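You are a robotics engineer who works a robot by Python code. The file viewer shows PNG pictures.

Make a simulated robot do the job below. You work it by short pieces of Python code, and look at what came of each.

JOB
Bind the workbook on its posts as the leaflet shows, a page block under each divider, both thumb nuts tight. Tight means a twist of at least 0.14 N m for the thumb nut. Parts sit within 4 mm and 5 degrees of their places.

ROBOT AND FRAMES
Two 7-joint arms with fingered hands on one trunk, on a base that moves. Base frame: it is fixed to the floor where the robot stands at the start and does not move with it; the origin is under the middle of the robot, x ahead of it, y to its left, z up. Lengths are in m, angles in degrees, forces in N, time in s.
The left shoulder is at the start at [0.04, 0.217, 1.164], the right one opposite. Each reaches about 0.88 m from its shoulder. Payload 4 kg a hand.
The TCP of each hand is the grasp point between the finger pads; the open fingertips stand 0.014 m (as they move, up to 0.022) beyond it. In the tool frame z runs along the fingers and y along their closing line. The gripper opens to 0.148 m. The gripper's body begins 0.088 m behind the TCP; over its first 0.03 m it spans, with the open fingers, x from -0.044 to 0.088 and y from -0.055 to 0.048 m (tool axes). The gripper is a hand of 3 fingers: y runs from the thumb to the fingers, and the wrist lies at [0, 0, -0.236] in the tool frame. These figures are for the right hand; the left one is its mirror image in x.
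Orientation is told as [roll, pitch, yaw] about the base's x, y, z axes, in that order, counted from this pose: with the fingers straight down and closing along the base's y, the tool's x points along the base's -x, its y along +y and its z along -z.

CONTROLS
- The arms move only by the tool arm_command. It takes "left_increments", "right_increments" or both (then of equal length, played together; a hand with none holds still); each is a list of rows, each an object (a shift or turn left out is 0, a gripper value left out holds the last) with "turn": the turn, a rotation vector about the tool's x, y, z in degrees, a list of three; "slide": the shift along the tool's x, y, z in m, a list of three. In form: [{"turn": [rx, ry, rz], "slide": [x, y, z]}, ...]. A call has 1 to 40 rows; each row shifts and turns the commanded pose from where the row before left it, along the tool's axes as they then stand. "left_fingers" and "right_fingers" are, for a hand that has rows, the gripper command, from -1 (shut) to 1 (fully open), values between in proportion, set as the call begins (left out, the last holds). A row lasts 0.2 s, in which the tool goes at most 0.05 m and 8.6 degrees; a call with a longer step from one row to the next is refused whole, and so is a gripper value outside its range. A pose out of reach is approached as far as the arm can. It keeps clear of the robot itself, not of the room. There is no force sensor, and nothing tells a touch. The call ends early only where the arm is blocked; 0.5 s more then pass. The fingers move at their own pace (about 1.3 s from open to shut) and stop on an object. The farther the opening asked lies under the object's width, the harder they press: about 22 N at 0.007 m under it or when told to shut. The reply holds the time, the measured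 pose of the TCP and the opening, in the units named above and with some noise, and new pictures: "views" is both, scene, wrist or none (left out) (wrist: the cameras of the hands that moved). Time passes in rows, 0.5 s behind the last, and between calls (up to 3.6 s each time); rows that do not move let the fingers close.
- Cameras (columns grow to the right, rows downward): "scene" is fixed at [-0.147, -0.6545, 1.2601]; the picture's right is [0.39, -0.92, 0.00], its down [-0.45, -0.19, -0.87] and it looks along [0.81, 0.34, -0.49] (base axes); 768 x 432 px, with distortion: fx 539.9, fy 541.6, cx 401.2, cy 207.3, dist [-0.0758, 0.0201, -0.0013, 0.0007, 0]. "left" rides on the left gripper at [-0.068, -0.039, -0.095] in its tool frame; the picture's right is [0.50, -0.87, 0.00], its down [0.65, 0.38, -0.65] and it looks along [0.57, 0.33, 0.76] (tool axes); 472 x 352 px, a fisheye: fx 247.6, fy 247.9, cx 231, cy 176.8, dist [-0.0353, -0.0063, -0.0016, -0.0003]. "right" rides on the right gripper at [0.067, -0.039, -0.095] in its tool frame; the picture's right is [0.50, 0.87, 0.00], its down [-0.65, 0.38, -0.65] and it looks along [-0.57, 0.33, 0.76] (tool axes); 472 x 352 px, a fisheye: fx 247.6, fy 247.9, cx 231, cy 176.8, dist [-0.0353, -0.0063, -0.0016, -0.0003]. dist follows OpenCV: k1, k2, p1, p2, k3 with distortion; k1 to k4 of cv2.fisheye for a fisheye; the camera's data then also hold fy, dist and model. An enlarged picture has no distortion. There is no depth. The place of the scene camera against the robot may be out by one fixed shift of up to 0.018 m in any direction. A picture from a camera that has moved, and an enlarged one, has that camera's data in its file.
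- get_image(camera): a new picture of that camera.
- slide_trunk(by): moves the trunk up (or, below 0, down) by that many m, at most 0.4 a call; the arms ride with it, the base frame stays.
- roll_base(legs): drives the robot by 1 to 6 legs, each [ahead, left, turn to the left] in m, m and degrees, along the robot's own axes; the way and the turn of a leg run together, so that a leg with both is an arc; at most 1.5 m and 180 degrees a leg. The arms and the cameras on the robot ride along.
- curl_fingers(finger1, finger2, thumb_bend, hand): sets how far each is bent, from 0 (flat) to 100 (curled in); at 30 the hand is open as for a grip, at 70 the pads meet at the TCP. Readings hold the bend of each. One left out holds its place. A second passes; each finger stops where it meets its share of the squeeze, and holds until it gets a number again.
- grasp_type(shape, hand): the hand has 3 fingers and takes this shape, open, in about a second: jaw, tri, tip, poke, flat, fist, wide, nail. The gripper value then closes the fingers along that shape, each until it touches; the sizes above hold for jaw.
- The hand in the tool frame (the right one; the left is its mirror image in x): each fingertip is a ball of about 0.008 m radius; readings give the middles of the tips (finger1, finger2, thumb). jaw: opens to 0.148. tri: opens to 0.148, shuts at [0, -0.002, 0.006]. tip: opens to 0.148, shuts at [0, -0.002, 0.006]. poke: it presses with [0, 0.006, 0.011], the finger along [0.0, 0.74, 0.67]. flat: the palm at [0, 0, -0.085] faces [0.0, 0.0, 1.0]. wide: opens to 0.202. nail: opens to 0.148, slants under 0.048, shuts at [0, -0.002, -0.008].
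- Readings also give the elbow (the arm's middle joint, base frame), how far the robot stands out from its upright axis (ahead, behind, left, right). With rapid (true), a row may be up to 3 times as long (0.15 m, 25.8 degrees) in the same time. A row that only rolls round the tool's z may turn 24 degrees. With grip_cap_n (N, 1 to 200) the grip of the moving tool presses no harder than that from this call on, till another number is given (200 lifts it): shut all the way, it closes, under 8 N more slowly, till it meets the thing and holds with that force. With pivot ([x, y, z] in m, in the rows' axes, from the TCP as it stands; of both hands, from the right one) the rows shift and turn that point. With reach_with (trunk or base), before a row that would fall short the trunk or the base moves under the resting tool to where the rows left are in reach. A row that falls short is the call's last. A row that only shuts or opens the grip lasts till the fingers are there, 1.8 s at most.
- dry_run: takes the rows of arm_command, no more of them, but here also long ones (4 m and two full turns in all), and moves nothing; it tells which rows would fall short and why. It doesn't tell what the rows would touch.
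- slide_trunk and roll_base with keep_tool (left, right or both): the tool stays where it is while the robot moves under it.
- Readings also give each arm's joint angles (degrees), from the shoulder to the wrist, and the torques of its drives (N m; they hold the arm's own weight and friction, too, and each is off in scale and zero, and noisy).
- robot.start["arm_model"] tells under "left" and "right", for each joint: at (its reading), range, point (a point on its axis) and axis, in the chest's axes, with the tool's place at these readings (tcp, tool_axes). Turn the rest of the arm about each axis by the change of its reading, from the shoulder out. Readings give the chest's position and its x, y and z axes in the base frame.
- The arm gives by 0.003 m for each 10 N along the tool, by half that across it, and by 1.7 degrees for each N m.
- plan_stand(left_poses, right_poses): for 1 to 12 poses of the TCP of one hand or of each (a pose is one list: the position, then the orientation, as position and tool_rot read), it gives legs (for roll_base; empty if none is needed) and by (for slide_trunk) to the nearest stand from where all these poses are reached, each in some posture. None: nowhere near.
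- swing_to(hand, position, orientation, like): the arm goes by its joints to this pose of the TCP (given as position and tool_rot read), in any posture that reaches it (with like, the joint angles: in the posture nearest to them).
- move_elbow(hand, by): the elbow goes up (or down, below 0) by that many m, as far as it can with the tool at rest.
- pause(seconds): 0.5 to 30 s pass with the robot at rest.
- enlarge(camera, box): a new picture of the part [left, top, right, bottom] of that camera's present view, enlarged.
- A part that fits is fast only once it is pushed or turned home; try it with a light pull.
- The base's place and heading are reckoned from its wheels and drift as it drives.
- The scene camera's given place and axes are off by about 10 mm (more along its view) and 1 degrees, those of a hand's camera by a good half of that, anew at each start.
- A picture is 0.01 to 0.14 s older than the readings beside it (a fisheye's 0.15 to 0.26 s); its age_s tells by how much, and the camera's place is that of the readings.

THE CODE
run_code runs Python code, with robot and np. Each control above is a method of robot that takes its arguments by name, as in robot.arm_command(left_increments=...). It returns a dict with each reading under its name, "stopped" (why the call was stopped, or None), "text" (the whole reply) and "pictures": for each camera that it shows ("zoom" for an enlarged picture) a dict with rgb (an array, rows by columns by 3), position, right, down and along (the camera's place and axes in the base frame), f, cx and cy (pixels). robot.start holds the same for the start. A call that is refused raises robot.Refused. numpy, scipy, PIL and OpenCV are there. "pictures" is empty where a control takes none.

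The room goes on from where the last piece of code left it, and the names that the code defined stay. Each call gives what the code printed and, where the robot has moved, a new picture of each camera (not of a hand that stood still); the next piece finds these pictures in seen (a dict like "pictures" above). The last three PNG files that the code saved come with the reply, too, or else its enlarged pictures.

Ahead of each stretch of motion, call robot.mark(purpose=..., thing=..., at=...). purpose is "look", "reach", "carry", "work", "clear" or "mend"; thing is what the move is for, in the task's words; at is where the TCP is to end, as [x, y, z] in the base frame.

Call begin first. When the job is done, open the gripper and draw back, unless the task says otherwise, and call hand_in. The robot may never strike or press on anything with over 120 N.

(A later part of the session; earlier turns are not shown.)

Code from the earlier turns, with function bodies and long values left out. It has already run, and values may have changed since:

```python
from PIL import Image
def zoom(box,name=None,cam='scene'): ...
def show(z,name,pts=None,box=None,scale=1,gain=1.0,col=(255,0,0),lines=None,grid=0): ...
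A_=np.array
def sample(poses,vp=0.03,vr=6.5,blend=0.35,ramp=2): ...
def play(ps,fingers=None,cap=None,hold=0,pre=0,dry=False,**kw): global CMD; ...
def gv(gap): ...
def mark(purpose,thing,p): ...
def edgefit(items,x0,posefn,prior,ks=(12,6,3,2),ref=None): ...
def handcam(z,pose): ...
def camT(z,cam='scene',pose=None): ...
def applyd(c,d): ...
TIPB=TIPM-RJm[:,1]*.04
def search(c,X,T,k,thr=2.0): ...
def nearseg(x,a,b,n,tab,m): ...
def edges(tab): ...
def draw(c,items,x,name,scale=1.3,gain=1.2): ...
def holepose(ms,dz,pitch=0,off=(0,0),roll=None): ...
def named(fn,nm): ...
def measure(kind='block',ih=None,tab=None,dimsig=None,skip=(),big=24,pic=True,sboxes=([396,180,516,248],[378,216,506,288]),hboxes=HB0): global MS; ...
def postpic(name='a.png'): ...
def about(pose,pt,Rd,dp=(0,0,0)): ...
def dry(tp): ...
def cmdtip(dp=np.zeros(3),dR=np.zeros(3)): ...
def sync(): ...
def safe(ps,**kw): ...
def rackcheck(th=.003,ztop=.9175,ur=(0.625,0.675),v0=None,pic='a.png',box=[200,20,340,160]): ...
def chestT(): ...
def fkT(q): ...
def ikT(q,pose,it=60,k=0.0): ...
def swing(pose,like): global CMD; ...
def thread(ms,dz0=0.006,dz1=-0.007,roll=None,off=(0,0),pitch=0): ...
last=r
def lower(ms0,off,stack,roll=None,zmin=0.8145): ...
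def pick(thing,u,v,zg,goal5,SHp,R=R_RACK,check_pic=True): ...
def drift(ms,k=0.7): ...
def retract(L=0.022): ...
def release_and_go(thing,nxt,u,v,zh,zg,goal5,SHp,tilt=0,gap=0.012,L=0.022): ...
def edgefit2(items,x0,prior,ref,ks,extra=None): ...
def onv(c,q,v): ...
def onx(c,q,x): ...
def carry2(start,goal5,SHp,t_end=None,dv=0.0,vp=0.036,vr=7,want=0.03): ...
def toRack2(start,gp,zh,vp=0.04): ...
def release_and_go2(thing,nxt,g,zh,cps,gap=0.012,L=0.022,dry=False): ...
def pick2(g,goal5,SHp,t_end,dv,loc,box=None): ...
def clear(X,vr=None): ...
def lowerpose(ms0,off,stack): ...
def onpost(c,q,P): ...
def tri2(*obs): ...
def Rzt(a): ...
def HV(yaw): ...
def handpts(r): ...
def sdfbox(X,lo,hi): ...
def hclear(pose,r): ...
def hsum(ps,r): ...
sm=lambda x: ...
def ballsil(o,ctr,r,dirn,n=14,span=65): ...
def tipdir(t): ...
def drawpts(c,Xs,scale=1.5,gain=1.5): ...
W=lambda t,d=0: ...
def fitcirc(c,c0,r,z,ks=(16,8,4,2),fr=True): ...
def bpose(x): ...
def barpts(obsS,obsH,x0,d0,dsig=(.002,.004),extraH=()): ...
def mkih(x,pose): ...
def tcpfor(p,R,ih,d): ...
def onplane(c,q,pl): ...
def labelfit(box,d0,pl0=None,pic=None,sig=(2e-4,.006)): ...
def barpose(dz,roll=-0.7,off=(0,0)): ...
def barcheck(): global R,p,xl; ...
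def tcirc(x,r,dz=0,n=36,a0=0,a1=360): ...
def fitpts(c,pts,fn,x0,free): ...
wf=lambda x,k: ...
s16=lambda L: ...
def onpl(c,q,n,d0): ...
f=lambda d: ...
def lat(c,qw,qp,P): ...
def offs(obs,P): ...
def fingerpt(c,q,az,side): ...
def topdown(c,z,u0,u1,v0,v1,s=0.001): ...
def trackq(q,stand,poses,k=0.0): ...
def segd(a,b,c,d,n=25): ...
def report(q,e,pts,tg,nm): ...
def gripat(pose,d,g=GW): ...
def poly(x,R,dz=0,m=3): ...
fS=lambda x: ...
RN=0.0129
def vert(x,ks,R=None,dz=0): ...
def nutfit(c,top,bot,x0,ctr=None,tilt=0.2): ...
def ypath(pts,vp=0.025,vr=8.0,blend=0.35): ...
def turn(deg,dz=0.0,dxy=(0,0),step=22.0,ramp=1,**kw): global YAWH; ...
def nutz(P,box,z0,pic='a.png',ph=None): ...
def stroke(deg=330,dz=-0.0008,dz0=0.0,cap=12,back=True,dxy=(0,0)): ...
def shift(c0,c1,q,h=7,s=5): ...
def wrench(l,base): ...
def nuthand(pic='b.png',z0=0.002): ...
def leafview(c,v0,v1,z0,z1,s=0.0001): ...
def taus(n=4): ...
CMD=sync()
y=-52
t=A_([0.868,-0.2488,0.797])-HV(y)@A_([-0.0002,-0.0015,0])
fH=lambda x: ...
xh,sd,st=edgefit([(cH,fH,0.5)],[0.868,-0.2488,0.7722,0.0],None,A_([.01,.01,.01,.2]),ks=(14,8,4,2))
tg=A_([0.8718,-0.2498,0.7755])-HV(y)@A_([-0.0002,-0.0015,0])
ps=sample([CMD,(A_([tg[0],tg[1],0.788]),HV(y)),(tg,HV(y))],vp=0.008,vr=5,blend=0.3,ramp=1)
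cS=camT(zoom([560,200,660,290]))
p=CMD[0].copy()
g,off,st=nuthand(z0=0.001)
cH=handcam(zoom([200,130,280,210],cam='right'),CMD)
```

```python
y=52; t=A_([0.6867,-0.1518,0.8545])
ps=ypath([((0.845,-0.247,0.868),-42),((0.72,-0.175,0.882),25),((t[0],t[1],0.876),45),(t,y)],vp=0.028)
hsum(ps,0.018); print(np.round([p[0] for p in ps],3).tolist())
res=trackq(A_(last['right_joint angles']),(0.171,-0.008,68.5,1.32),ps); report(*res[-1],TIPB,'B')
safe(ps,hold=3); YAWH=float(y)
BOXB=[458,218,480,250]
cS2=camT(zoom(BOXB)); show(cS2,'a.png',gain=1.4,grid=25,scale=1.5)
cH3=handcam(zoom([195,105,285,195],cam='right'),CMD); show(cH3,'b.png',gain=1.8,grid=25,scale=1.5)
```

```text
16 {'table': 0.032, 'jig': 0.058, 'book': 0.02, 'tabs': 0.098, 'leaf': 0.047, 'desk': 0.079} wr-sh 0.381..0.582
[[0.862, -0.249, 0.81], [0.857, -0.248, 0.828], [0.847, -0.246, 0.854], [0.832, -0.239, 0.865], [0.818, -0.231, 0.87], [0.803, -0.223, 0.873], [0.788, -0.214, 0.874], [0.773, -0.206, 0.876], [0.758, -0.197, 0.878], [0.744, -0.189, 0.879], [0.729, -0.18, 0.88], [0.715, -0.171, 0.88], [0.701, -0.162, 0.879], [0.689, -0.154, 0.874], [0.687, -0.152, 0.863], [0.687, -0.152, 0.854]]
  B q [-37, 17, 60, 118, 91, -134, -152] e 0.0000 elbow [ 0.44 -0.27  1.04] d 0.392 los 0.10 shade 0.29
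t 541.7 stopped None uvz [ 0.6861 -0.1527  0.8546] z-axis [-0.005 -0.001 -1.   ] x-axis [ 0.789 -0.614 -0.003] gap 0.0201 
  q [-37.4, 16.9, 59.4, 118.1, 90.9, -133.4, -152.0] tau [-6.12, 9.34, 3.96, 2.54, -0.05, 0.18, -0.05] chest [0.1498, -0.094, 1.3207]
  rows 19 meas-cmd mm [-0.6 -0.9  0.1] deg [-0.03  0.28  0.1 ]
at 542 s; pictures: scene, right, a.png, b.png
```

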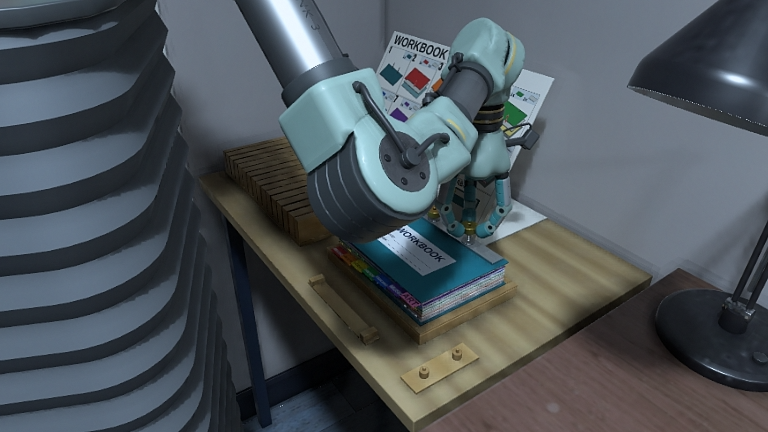

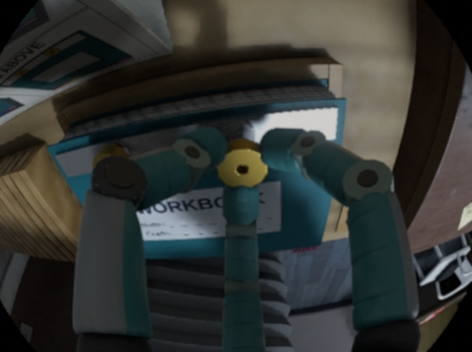

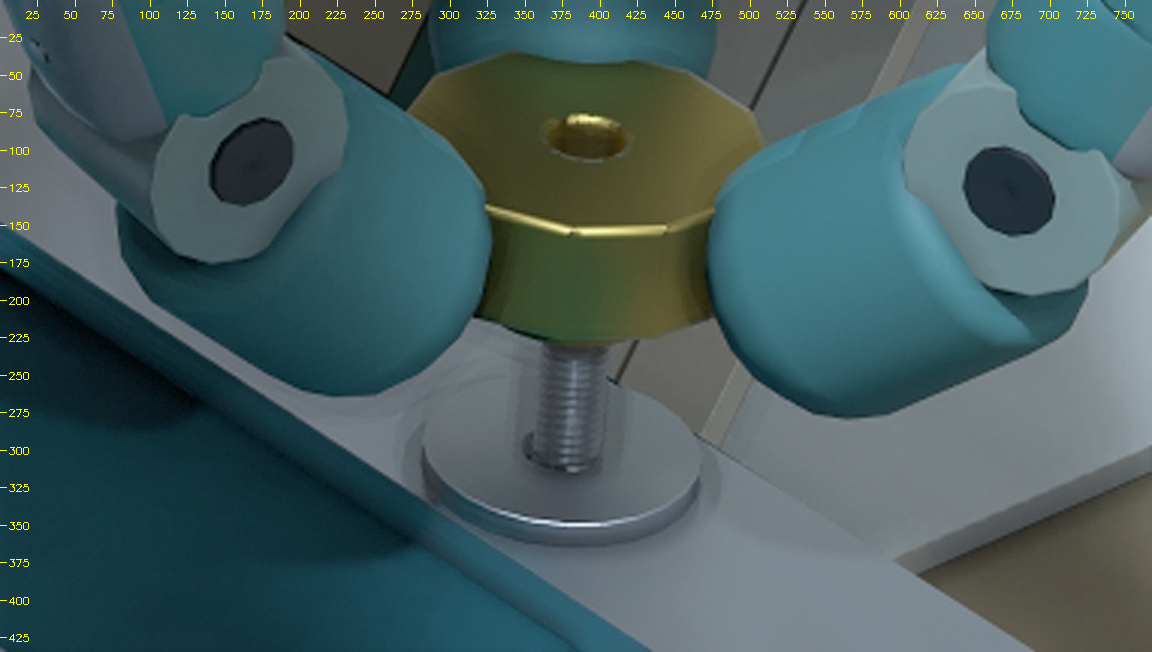

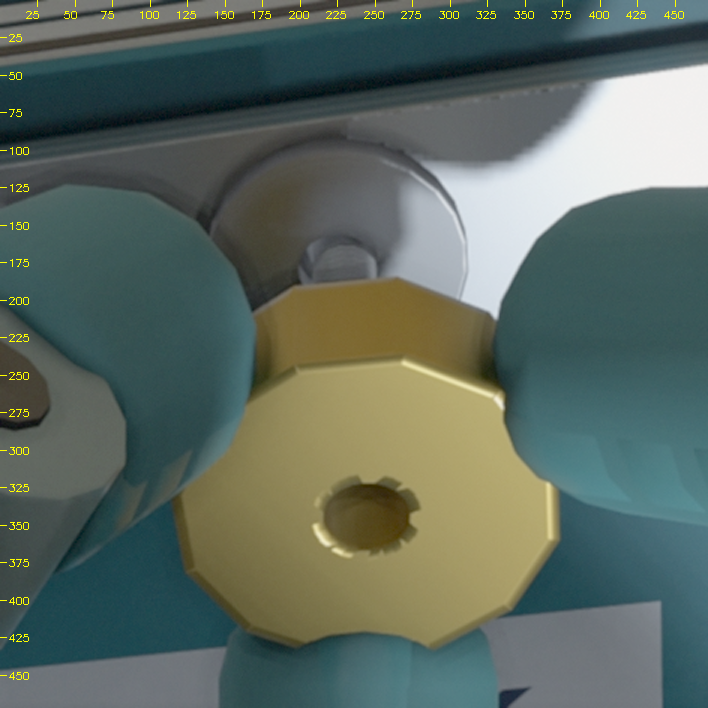

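```python
TIPB2=A_([0.6889,-0.1486,0.8313]); dN2=np.r_[0.0004,0.0025,-0.002,0,0.004,0]
e=offs([(cS2,(392,92),(379.5,280)),(applyd(cH3,dN2),(245,344),(230,178))],TIPB2)
print(tri2((cS2,(392,92)),(applyd(cH3,dN2),(245,344))))
p=CMD[0]+A_([-e[0]*0.9,-e[1]*0.9,-0.003])
play([(p,HV(y))],hold=3)
cS2=camT(zoom(BOXB)); show(cS2,'a.png',gain=1.4,grid=25,scale=1.5)
cH3=handcam(zoom([195,105,285,195],cam='right'),CMD); show(cH3,'b.png',gain=1.8,grid=25,scale=1.5)
```

```text
-0.47 [ 0.71 -0.7 ] z part 0.8481 z post pt 0.8246
-0.6 [0.06 1.  ] z part 0.8511 z post pt 0.8212
part - post mm [-1.19 -0.53]
(array([ 0.6877, -0.1486,  0.849 ]), [0.0007, 0.0007])
t 542.6 stopped None uvz [ 0.6876 -0.1523  0.8526] z-axis [-0.005 -0.001 -1.   ] x-axis [ 0.788 -0.616 -0.003] gap 0.0201 
  q [-37.0, 16.8, 59.5, 117.4, 90.3, -133.0, -152.9] tau [-6.0, 8.36, 4.08, 3.57, 0.02, 0.14, -0.04] chest [0.1499, -0.094, 1.3207]
  rows 4 meas-cmd mm [-0.2 -1.   1.1] deg [-0.03  0.28  0.  ]
at 543 s; pictures: scene, a.png, b.png
```

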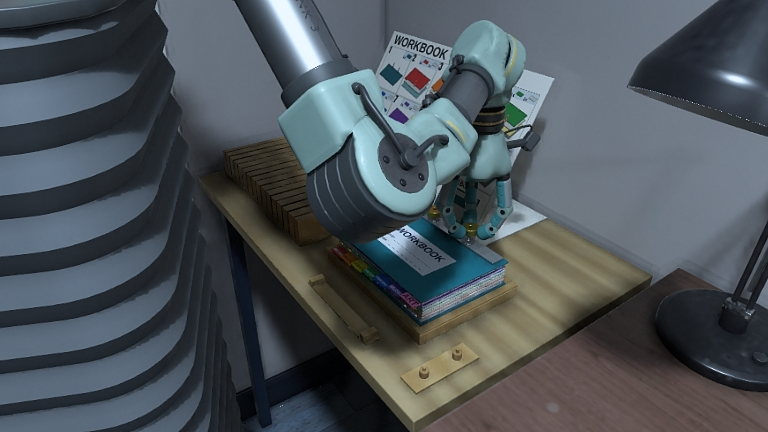

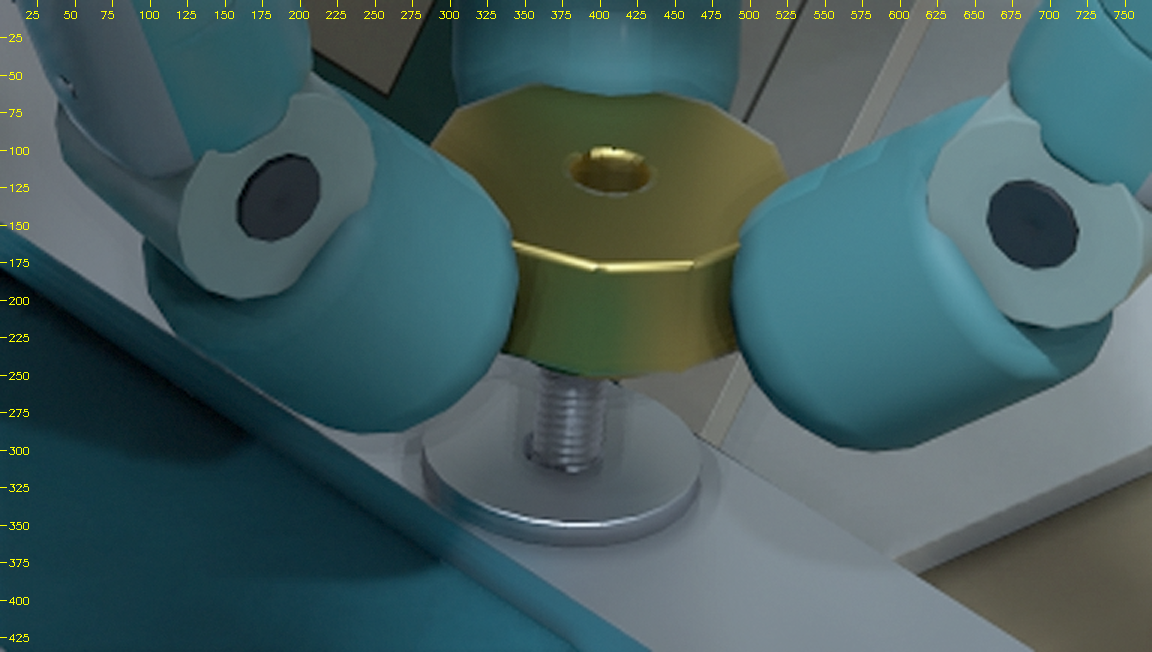

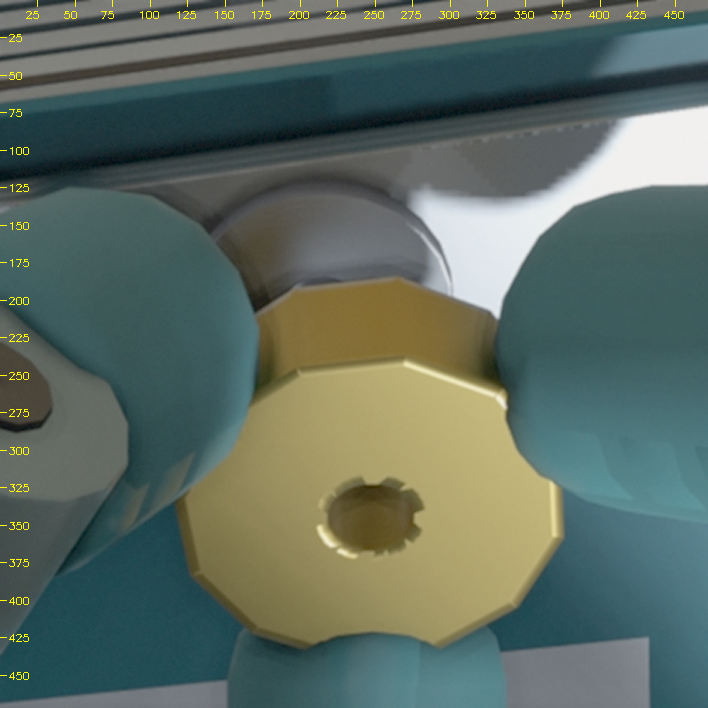

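```python
e=offs([(cS2,(408.5,114),(379.5,280)),(applyd(cH3,dN2),(247.5,344.5),(220,207))],TIPB2)
p=CMD[0]+A_([-e[0]*0.7,-e[1]*0.8,-0.0003])
play([(p,HV(y))],hold=3)
cS2=camT(zoom(BOXB)); show(cS2,'a.png',gain=1.4,grid=25,scale=1.5)
cH3=handcam(zoom([195,105,285,195],cam='right'),CMD); show(cH3,'b.png',gain=1.8,grid=25,scale=1.5)
```

```text
1.47 [ 0.71 -0.7 ] z part 0.8456 z post pt 0.8246
-2.15 [0.05 1.  ] z part 0.8469 z post pt 0.8226
part - post mm [-0.07 -2.15]
t 543.5 stopped None uvz [ 0.6888 -0.1513  0.8519] z-axis [-0.005 -0.001 -1.   ] x-axis [ 0.788 -0.616 -0.003] gap 0.0201 
  q [-37.0, 17.0, 59.2, 117.5, 90.3, -133.0, -152.5] tau [-7.05, 9.04, 4.72, 2.85, 0.0, 0.14, -0.07] chest [0.1499, -0.094, 1.3207]
  rows 4 meas-cmd mm [ 1.  -1.7  0.7] deg [-0.03  0.28  0.  ]
at 544 s; pictures: scene, a.png, b.png
```

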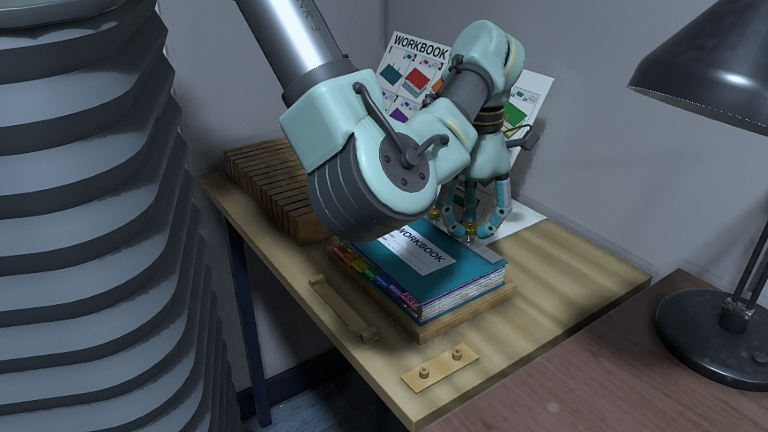

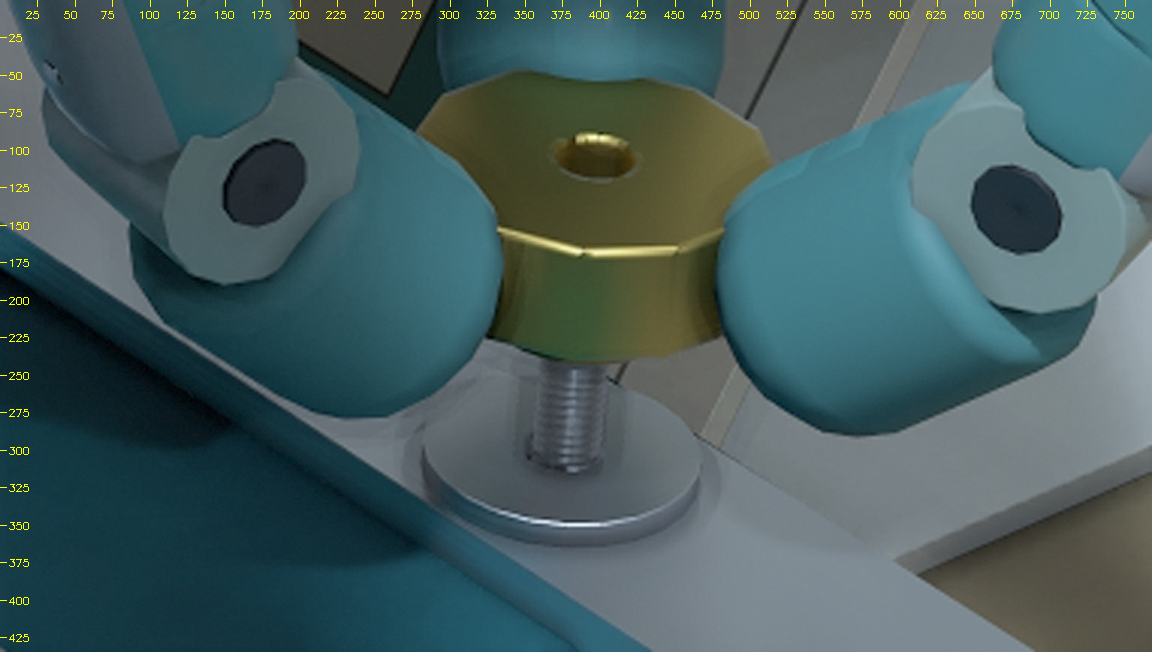

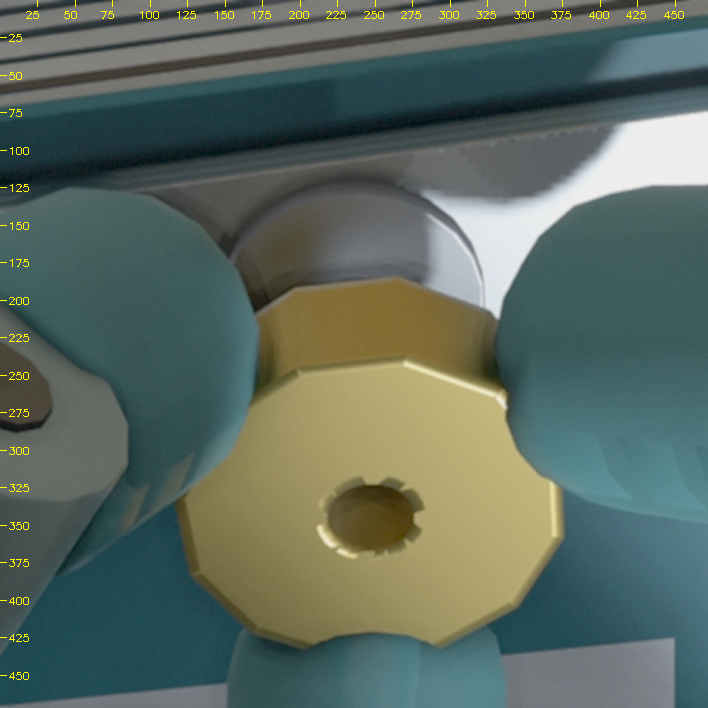

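```python
e=offs([(cS2,(397.5,104),(379.5,280)),(applyd(cH3,dN2),(247.5,344.5),(240.5,205))],TIPB2)
p=CMD[0].copy()
play([(p+[0,0,-z],HV(y)) for z in (0.0015,0.003,0.0045,0.006,0.0075)],hold=3)
print(last['right_fingertips'])
NZ=[]; xb,_=nutz(TIPB2,BOXB,0.840); g,off,st=nuthand()
cS2=camT(zoom(BOXB)); show(cS2,'c.png',gain=1.4,grid=25,scale=1.5)
```

```text
0.22 [ 0.71 -0.7 ] z part 0.8467 z post pt 0.8246
0.17 [0.03 1.  ] z part 0.8467 z post pt 0.8221
part - post mm [0.47 0.16]
t 546.1 stopped None uvz [ 0.6883 -0.1488  0.8452] z-axis [-0.005 -0.001 -1.   ] x-axis [ 0.789 -0.614 -0.003] gap 0.0208 
  q [-35.2, 15.8, 59.7, 116.6, 88.7, -133.6, -154.4] tau [-5.44, 7.65, 3.5, 3.35, 0.08, 0.24, -0.03] chest [0.1496, -0.0938, 1.3206]
  rows 8 meas-cmd mm [0.5 0.8 1.5] deg [-0.03  0.28  0.1 ]
[[0.0149, 0.0096, 0.0056], [-0.0156, 0.0093, 0.0063], [0.0006, -0.0175, 0.0063]]
nut top z 0.84054 side 0.20 mm phase 14.0 [(16, -0.06, 0.36)]
nut in tool mm [-2.06  0.41  5.84] right -0.67 off flats 7.8 [(21, 0.08, 0.17), (3, -1.7, 1.7)]
at 546 s; pictures: scene, right, a.png, b.png, c.png
```

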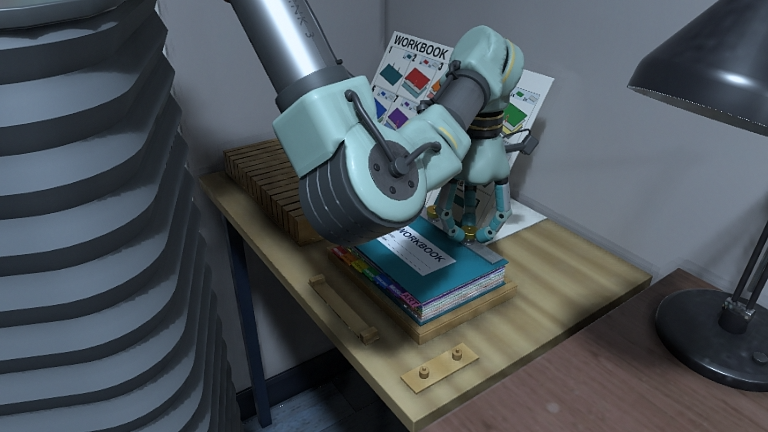

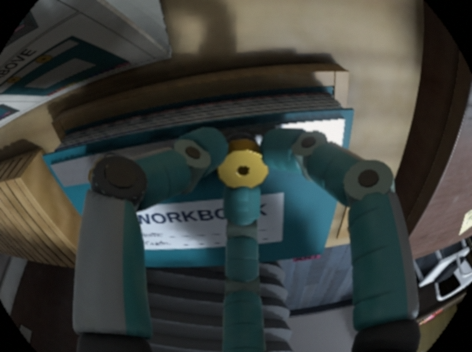

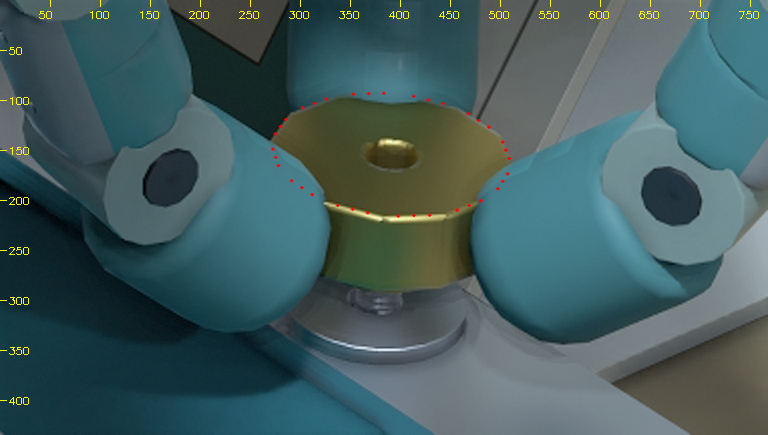

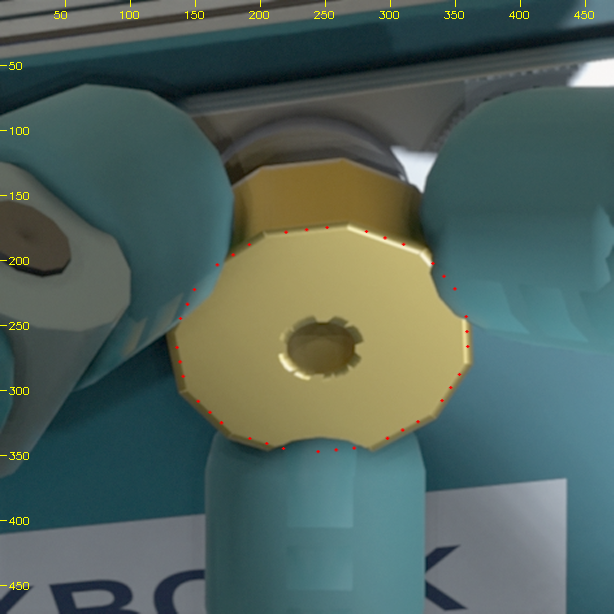

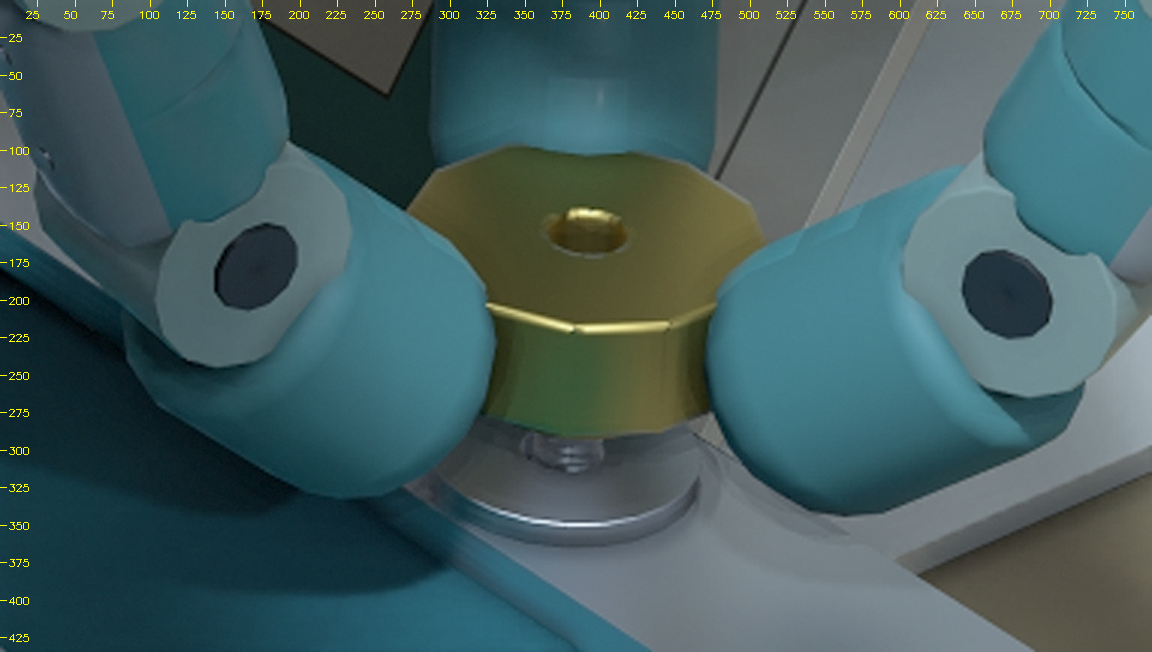

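```python
mark('work','thumb nut',[CMD[0][0],CMD[0][1],0.842])
play([(CMD[0]+[0,0,-0.0015],HV(y))],hold=2)
cS2=camT(zoom(BOXB)); show(cS2,'a.png',gain=1.4,grid=25,scale=1.5)
print(last['right_fingertips'])
cH3=handcam(zoom([190,115,290,215],cam='right'),CMD); show(cH3,'b.png',gain=1.6,grid=25,scale=1.3)
```

```text
t 546.8 stopped None uvz [ 0.687  -0.1506  0.8443] z-axis [-0.004 -0.002 -1.   ] x-axis [ 0.788 -0.616 -0.002] gap 0.0219 
  q [-35.1, 15.7, 59.7, 116.5, 88.3, -133.5, -154.6] tau [-5.24, 7.17, 2.47, 2.83, 0.29, 0.28, -0.04] chest [0.1494, -0.0935, 1.3206]
  rows 3 meas-cmd mm [-0.8 -1.   2.1] deg [-0.1  0.2  0. ]
[[0.0149, 0.0096, 0.0056], [-0.0144, 0.0095, 0.0059], [-0.0001, -0.0178, 0.0049]]
at 547 s; pictures: scene, a.png, b.png
```

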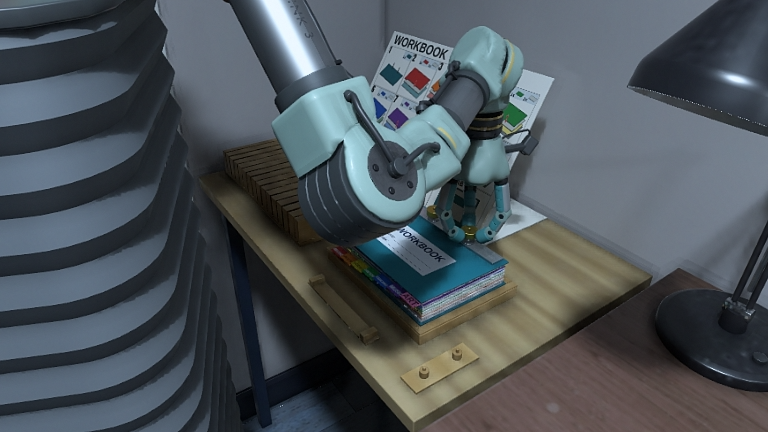

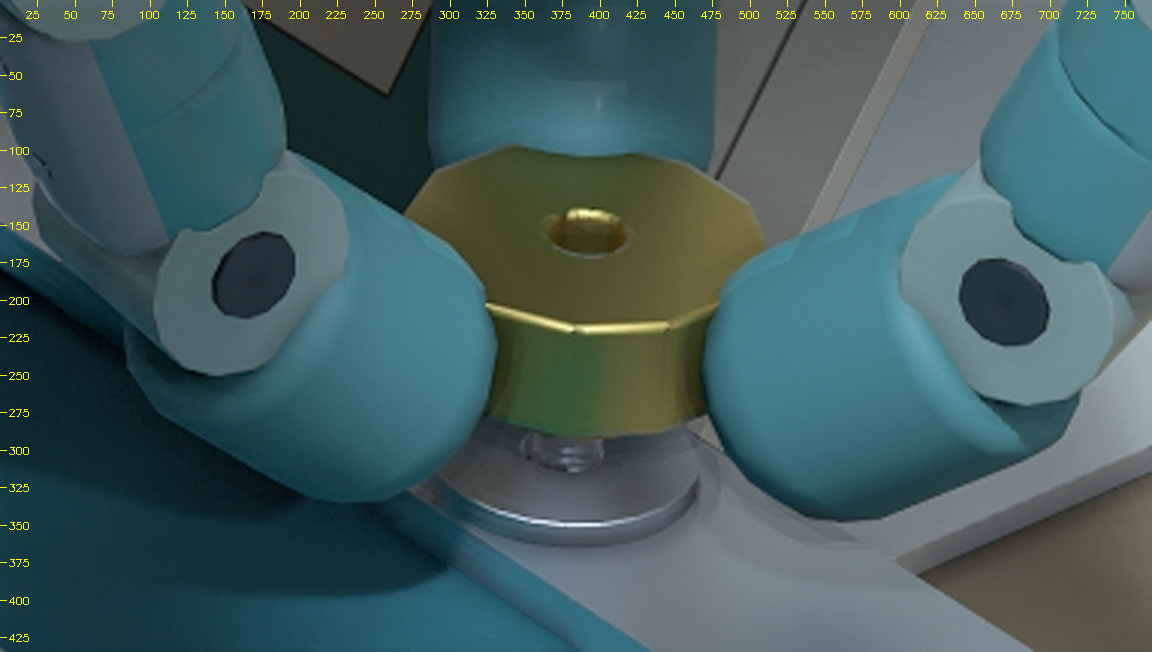

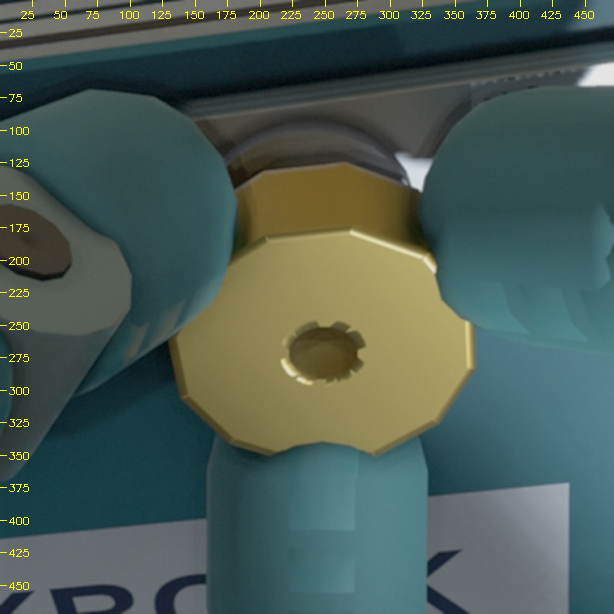

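```python
r=turn(316,dz=0.0008,step=23.9,hold=0)
print('  tips',last['right_fingertips'])
r=turn(-324,dz=0.0,step=23.9,fingers=gv(0.036),pre=1,hold=2)
xb,_=nutz(TIPB2,BOXB,0.8397); g,off,st=nuthand(); print(YAWH,last['right_elbow'])
```

```text
t 550.3 stopped None uvz [ 0.6869 -0.1504  0.8439] z-axis [-0.004  0.003 -1.   ] x-axis [ 0.995  0.103 -0.003] gap 0.022 
  q [-31.0, 13.3, 63.1, 116.6, 89.3, -139.7, 161.0] tau [-6.92, 7.55, 3.29, 2.29, 0.0, -0.19, -0.03] chest [0.1503, -0.0939, 1.3206]
  rows 15 meas-cmd mm [-0.9 -0.8  0.9] deg [ 0.18  0.22 -0.1 ]
  tips [[0.0153, 0.0093, 0.0051], [-0.0144, 0.0095, 0.0059], [-0.0001, -0.0178, 0.0049]]
t 554.9 stopped None uvz [ 0.6881 -0.1502  0.844 ] z-axis [-0.002  0.001 -1.   ] x-axis [ 0.867 -0.498 -0.002] gap 0.0364 
  q [-38.8, 17.6, 57.1, 116.8, 87.5, -127.6, -162.4] tau [-6.06, 8.16, 4.77, 3.39, 0.1, 0.25, -0.14] chest [0.1499, -0.0939, 1.3203]
  rows 18 meas-cmd mm [ 0.3 -0.6  1. ] deg [0.05 0.09 0.1 ]
nut top z 0.83974 side 0.25 mm phase 27.4 [(20, 0.2, 0.3)]
nut in tool mm [-0.14 -1.24  3.59] right -1.15 off flats 14.5 [(20, 0.06, 0.2), (7, -0.17, 0.49)]
60.0 [0.2315, -0.4721, 1.0459]
at 555 s; pictures: scene, right, a.png, b.png
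```

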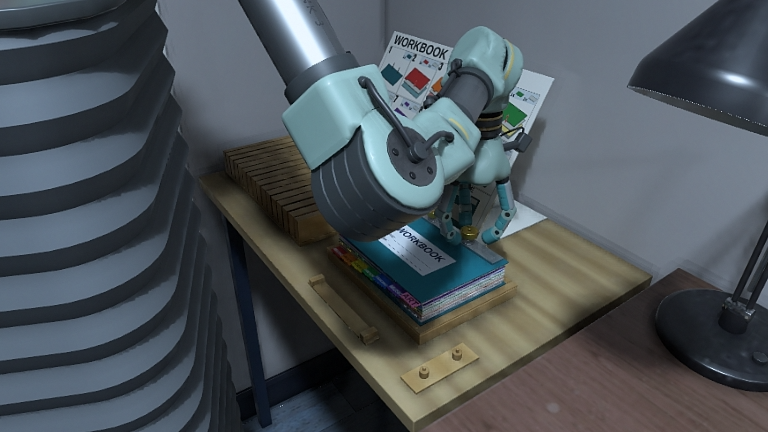

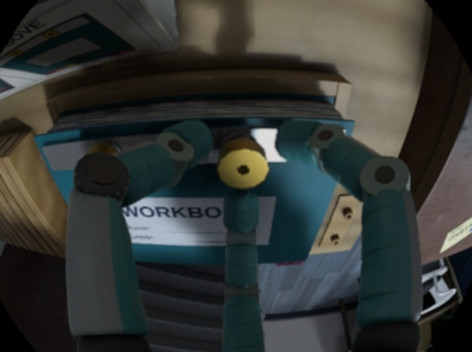

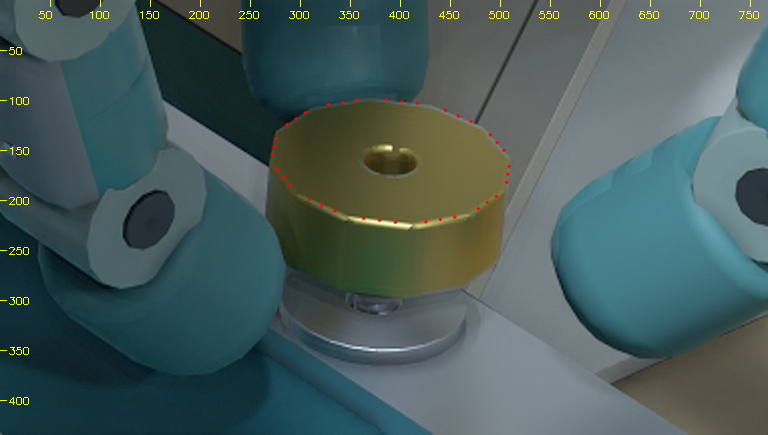

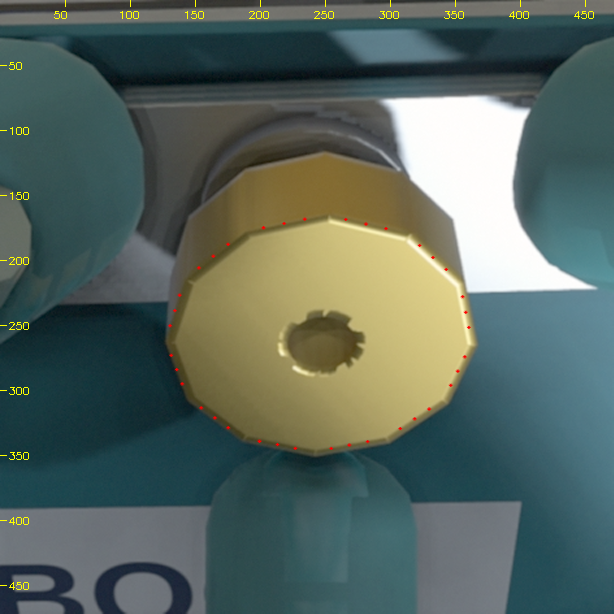

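```python
r=turn(326,dz=-0.0009,step=23.9,fingers=-1,cap=12,pre=2)
print('  tips',last['right_fingertips'])
r=turn(-317,step=23.9,fingers=gv(0.036),pre=1,hold=2)
xb,_=nutz(TIPB2,BOXB,NZ[-1]-0.0007); g,off,st=nuthand(); print(YAWH,last['right_elbow'])
```

```text
t 559.7 stopped None uvz [ 0.6882 -0.1502  0.8434] z-axis [-0.004  0.003 -1.   ] x-axis [ 0.998  0.068 -0.003] gap 0.0222 
  q [-32.7, 14.0, 61.7, 116.4, 88.4, -136.5, 162.5] tau [-5.74, 8.75, 3.55, 3.02, 0.13, 0.28, 0.01] chest [0.1499, -0.094, 1.3206]
  rows 17 meas-cmd mm [ 0.3 -0.6  1.3] deg [ 0.19  0.21 -0.1 ]
  tips [[0.015, 0.0094, 0.0058], [-0.0157, 0.008, 0.0057], [-0.0002, -0.0181, 0.0053]]
t 564.4 stopped None uvz [ 0.6892 -0.1507  0.8435] z-axis [-0.     0.002 -1.   ] x-axis [ 0.776 -0.631 -0.002] gap 0.0342 
  q [-39.3, 18.0, 56.6, 116.3, 86.9, -126.0, -153.9] tau [-6.34, 8.59, 4.79, 4.22, -0.06, 0.22, -0.05] chest [0.1499, -0.094, 1.3205]
  rows 18 meas-cmd mm [ 1.4 -1.1  1.4] deg [ 0.14  0.01 -0.1 ]
nut top z 0.83893 side -0.00 mm phase 3.0 [(21, 0.16, 0.29)]
nut in tool mm [ 0.44 -0.77  0.44] right -0.45 off flats -1.8 [(22, -0.0, 0.11), (8, -0.03, 0.06)]
51.0 [0.2276, -0.4744, 1.051]
at 564 s; pictures: scene, right, a.png, b.png
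```

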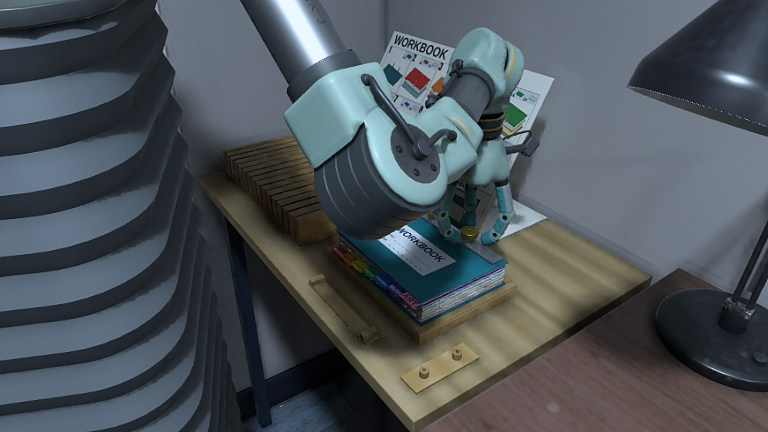

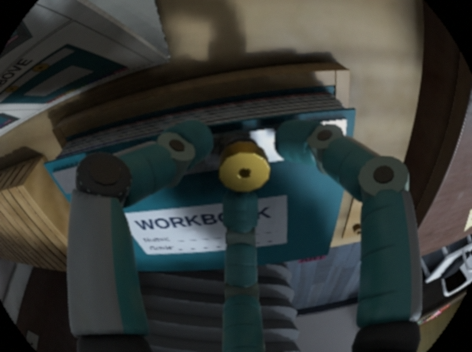

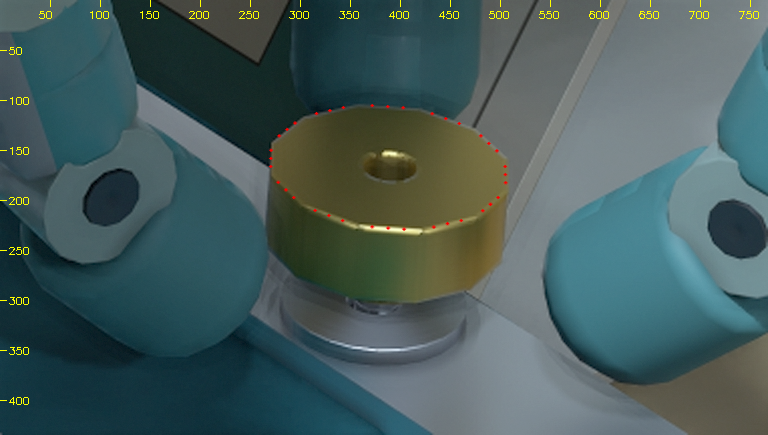

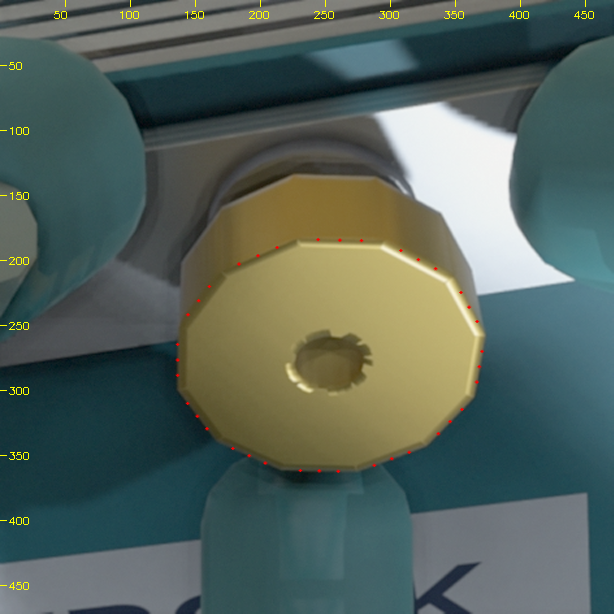

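```python
r=turn(318,dz=0.0002,dxy=(0,-0.0004),step=23.9,fingers=-1,cap=12,pre=2)
print('  tips',last['right_fingertips'])
r=turn(-330,step=23.9,fingers=gv(0.036),pre=1,hold=2)
xb,_=nutz(TIPB2,BOXB,NZ[-1]-0.0007); g,off,st=nuthand(); print(YAWH,last['right_elbow'])
```

```text
t 568.8 stopped None uvz [ 0.6878 -0.1485  0.842 ] z-axis [-0.     0.002 -1.   ] x-axis [0.999 0.044 0.   ] gap 0.0188 
  q [-32.6, 13.8, 61.6, 116.7, 88.0, -136.3, 163.9] tau [-6.46, 6.9, 3.48, 3.98, 0.11, -0.06, -0.03] chest [0.1499, -0.0949, 1.3212]
  rows 17 meas-cmd mm [-0.1  1.5 -0.3] deg [ 0.1  0.  -0.5]
  tips [[0.015, 0.0079, 0.0052], [-0.0169, 0.0088, 0.006], [-0.0004, -0.016, 0.0064]]
t 573.8 stopped None uvz [ 0.6878 -0.1503  0.8416] z-axis [-0.002  0.003 -1.   ] x-axis [ 0.89  -0.456 -0.003] gap 0.0354 
  q [-39.7, 18.2, 56.2, 116.4, 87.0, -125.7, -165.5] tau [-7.13, 9.58, 4.43, 3.24, -0.03, 0.01, -0.01] chest [0.1496, -0.093, 1.3204]
  rows 18 meas-cmd mm [-0.  -0.3 -0.7] deg [ 0.18  0.13 -0.1 ]
nut top z 0.83766 side 0.24 mm phase 20.2 [(23, -0.06, 0.4)]
nut in tool mm [-0.81  0.19  2.2 ] right -0.24 off flats 0.7 [(20, 0.04, 0.38), (8, -0.09, 0.52)]
63.0 [0.2291, -0.4738, 1.0481]
at 574 s; pictures: scene, right, a.png, b.png
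```

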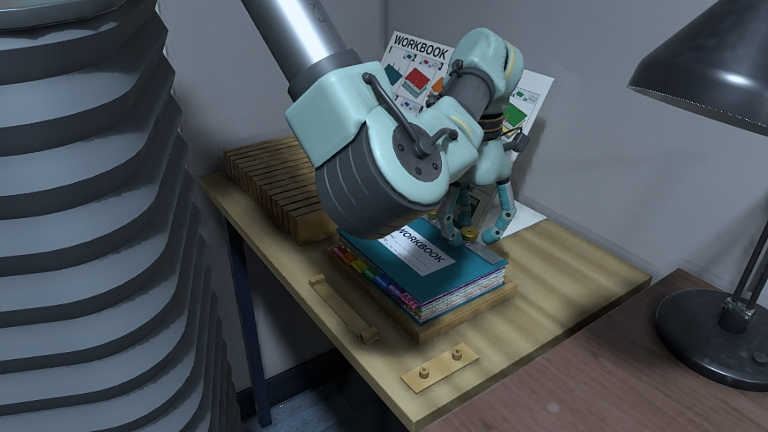

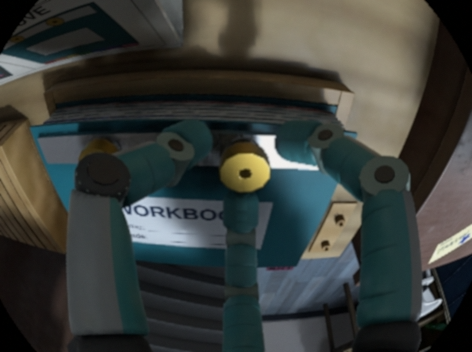

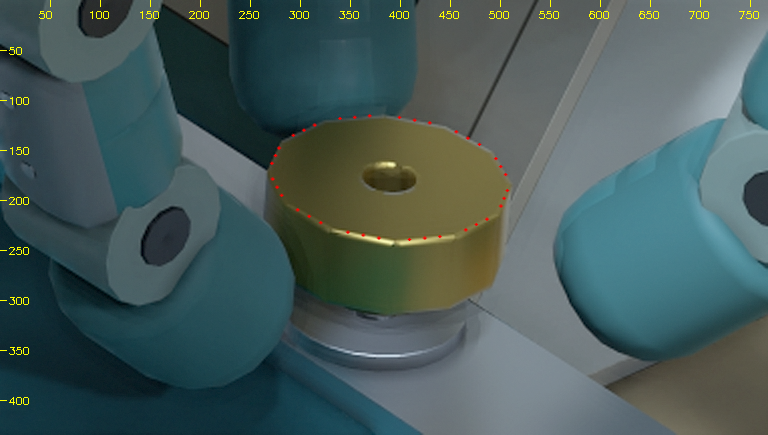

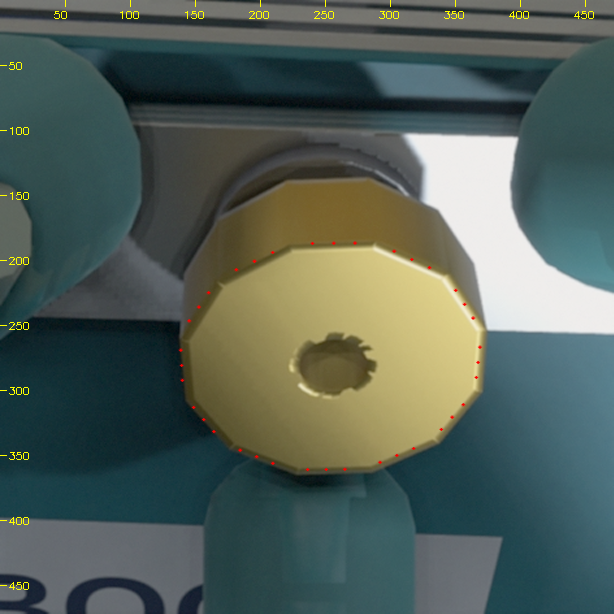

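```python
def give():
    T=A_(last['right_fingertips']); c=T[:,:2].mean(0); a=np.degrees(np.arctan2(T[:,1]-c[1],T[:,0]-c[0])); d=(a-A_([30,150,-90])+180)%360-180
    b=np.degrees(np.arctan2(T[:2,1],T[:2,0]))-A_([30,150])
    print('  tips',T.tolist(),'give',b.round(1),'tau7',last['right_joint torques'][6]); return -b.mean()
r=turn(260,dz=-0.0002,dxy=(-0.0005,-0.0005),step=23.9,fingers=-1,cap=12,pre=2); gv_=give(); done=260
while gv_<5 and done<326 and not r['stopped']:
    r=turn(22,step=23.9,ramp=0); done+=22; gv_=give()
print(done,YAWH)
```

```text
t 578.2 stopped None uvz [ 0.6865 -0.1491  0.84  ] z-axis [-0.003  0.001 -1.   ] x-axis [ 0.297  0.955 -0.   ] gap 0.0205 
  q [-33.5, 14.4, 60.7, 116.3, 87.8, -134.9, 93.7] tau [-6.41, 11.86, 5.1, 3.48, -0.55, 0.06, -0.04] chest [0.1495, -0.0929, 1.321]
  rows 14 meas-cmd mm [-0.9  1.4 -2.1] deg [ 0.06  0.19 -0.3 ]
  tips [[0.015, 0.0075, 0.0062], [-0.0166, 0.0081, 0.0051], [0.0001, -0.0166, 0.0066]] give [-3.4  4. ] tau7 -0.04
t 578.9 stopped None uvz [ 0.6868 -0.149   0.84  ] z-axis [-0.     0.005 -1.   ] x-axis [0.632 0.775 0.003] gap 0.0205 
  q [-33.2, 14.2, 61.0, 116.2, 87.8, -135.0, 115.3] tau [-7.38, 11.38, 5.84, 3.1, -0.79, -0.36, -0.05] chest [0.15, -0.0929, 1.3215]
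  rows 1 meas-cmd mm [-0.6  1.5 -2.1] deg [ 0.28  0.03 -0.2 ]
  tips [[0.015, 0.0075, 0.0062], [-0.0166, 0.0081, 0.0051], [0.0001, -0.0166, 0.0066]] give [-3.4  4. ] tau7 -0.05
t 579.6 stopped None uvz [ 0.687  -0.1486  0.842 ] z-axis [-0.003  0.008 -1.   ] x-axis [0.874 0.486 0.002] gap 0.0204 
  q [-32.5, 13.9, 61.8, 116.3, 88.4, -136.3, 137.1] tau [-6.81, 11.92, 6.17, 3.75, -0.89, -0.36, -0.04] chest [0.1497, -0.0944, 1.3207]
  rows 1 meas-cmd mm [-0.3  1.9 -0.1] deg [0.49 0.16 0.1 ]
  tips [[0.015, 0.0075, 0.0062], [-0.0166, 0.0081, 0.0051], [0.0001, -0.0166, 0.0066]] give [-3.4  4. ] tau7 -0.04
t 580.4 stopped None uvz [ 0.6866 -0.1485  0.8422] z-axis [-0.004  0.005 -1.   ] x-axis [ 0.993  0.115 -0.003] gap 0.0194 
  q [-32.7, 13.9, 61.5, 116.4, 88.2, -136.1, 159.6] tau [-7.5, 9.99, 5.2, 3.23, -0.43, -0.57, -0.01] chest [0.1504, -0.0943, 1.3192]
  rows 1 meas-cmd mm [-0.7  2.   0.1] deg [ 0.27  0.23 -0.4 ]
  tips [[0.0164, 0.0081, 0.0059], [-0.0158, 0.0101, 0.0062], [-0.0008, -0.0158, 0.0062]] give [-3.7 -2.6] tau7 -0.01
326 -263.0
at 580 s; pictures: scene, right
```

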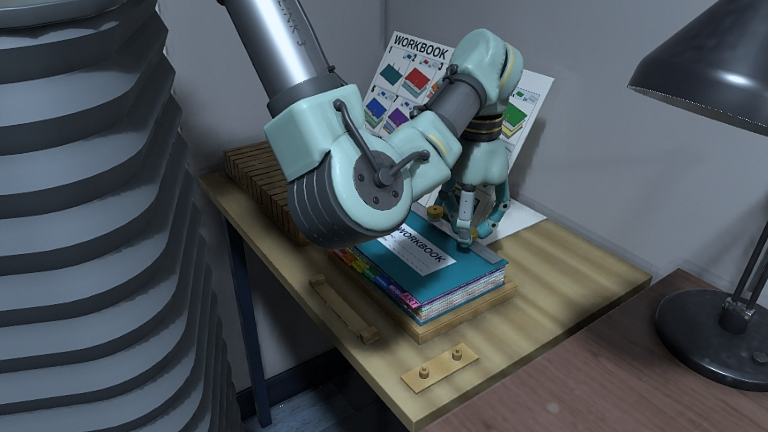

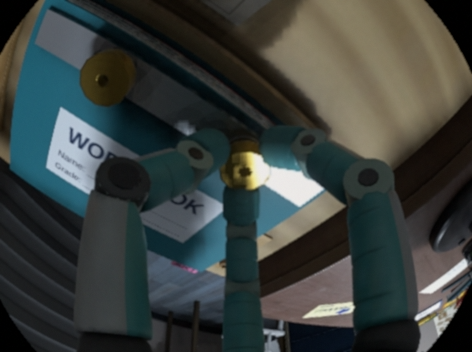

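```python
r=turn(-182,dz=0.0005,dxy=(0.0002,0.0003),step=23.9,fingers=gv(0.036),pre=1,hold=2)
xb,_=nutz(TIPB2,BOXB,NZ[-1]-0.0007); g,off,st=nuthand(); print(YAWH)
```

```text
t 583.7 stopped None uvz [ 0.686  -0.1504  0.8436] z-axis [-0.005 -0.003 -1.   ] x-axis [-0.988 -0.153  0.005] gap 0.0366 
  q [-36.0, 15.9, 59.0, 116.7, 87.9, -132.0, -21.3] tau [-6.45, 8.85, 3.38, 3.6, -0.14, 0.15, -0.09] chest [0.1491, -0.0929, 1.3194]
  rows 12 meas-cmd mm [-1.5 -0.2  1. ] deg [-0.15  0.28 -0.2 ]
nut top z 0.83720 side 0.32 mm phase 0.2 [(20, 0.05, 0.33)]
nut in tool mm [ 1.9  -3.18  2.43] right -1.82 off flats 7.6 [(22, 0.02, 0.1), (3, -0.95, 0.95)]
-81.0
at 584 s; pictures: scene, right, a.png, b.png
```

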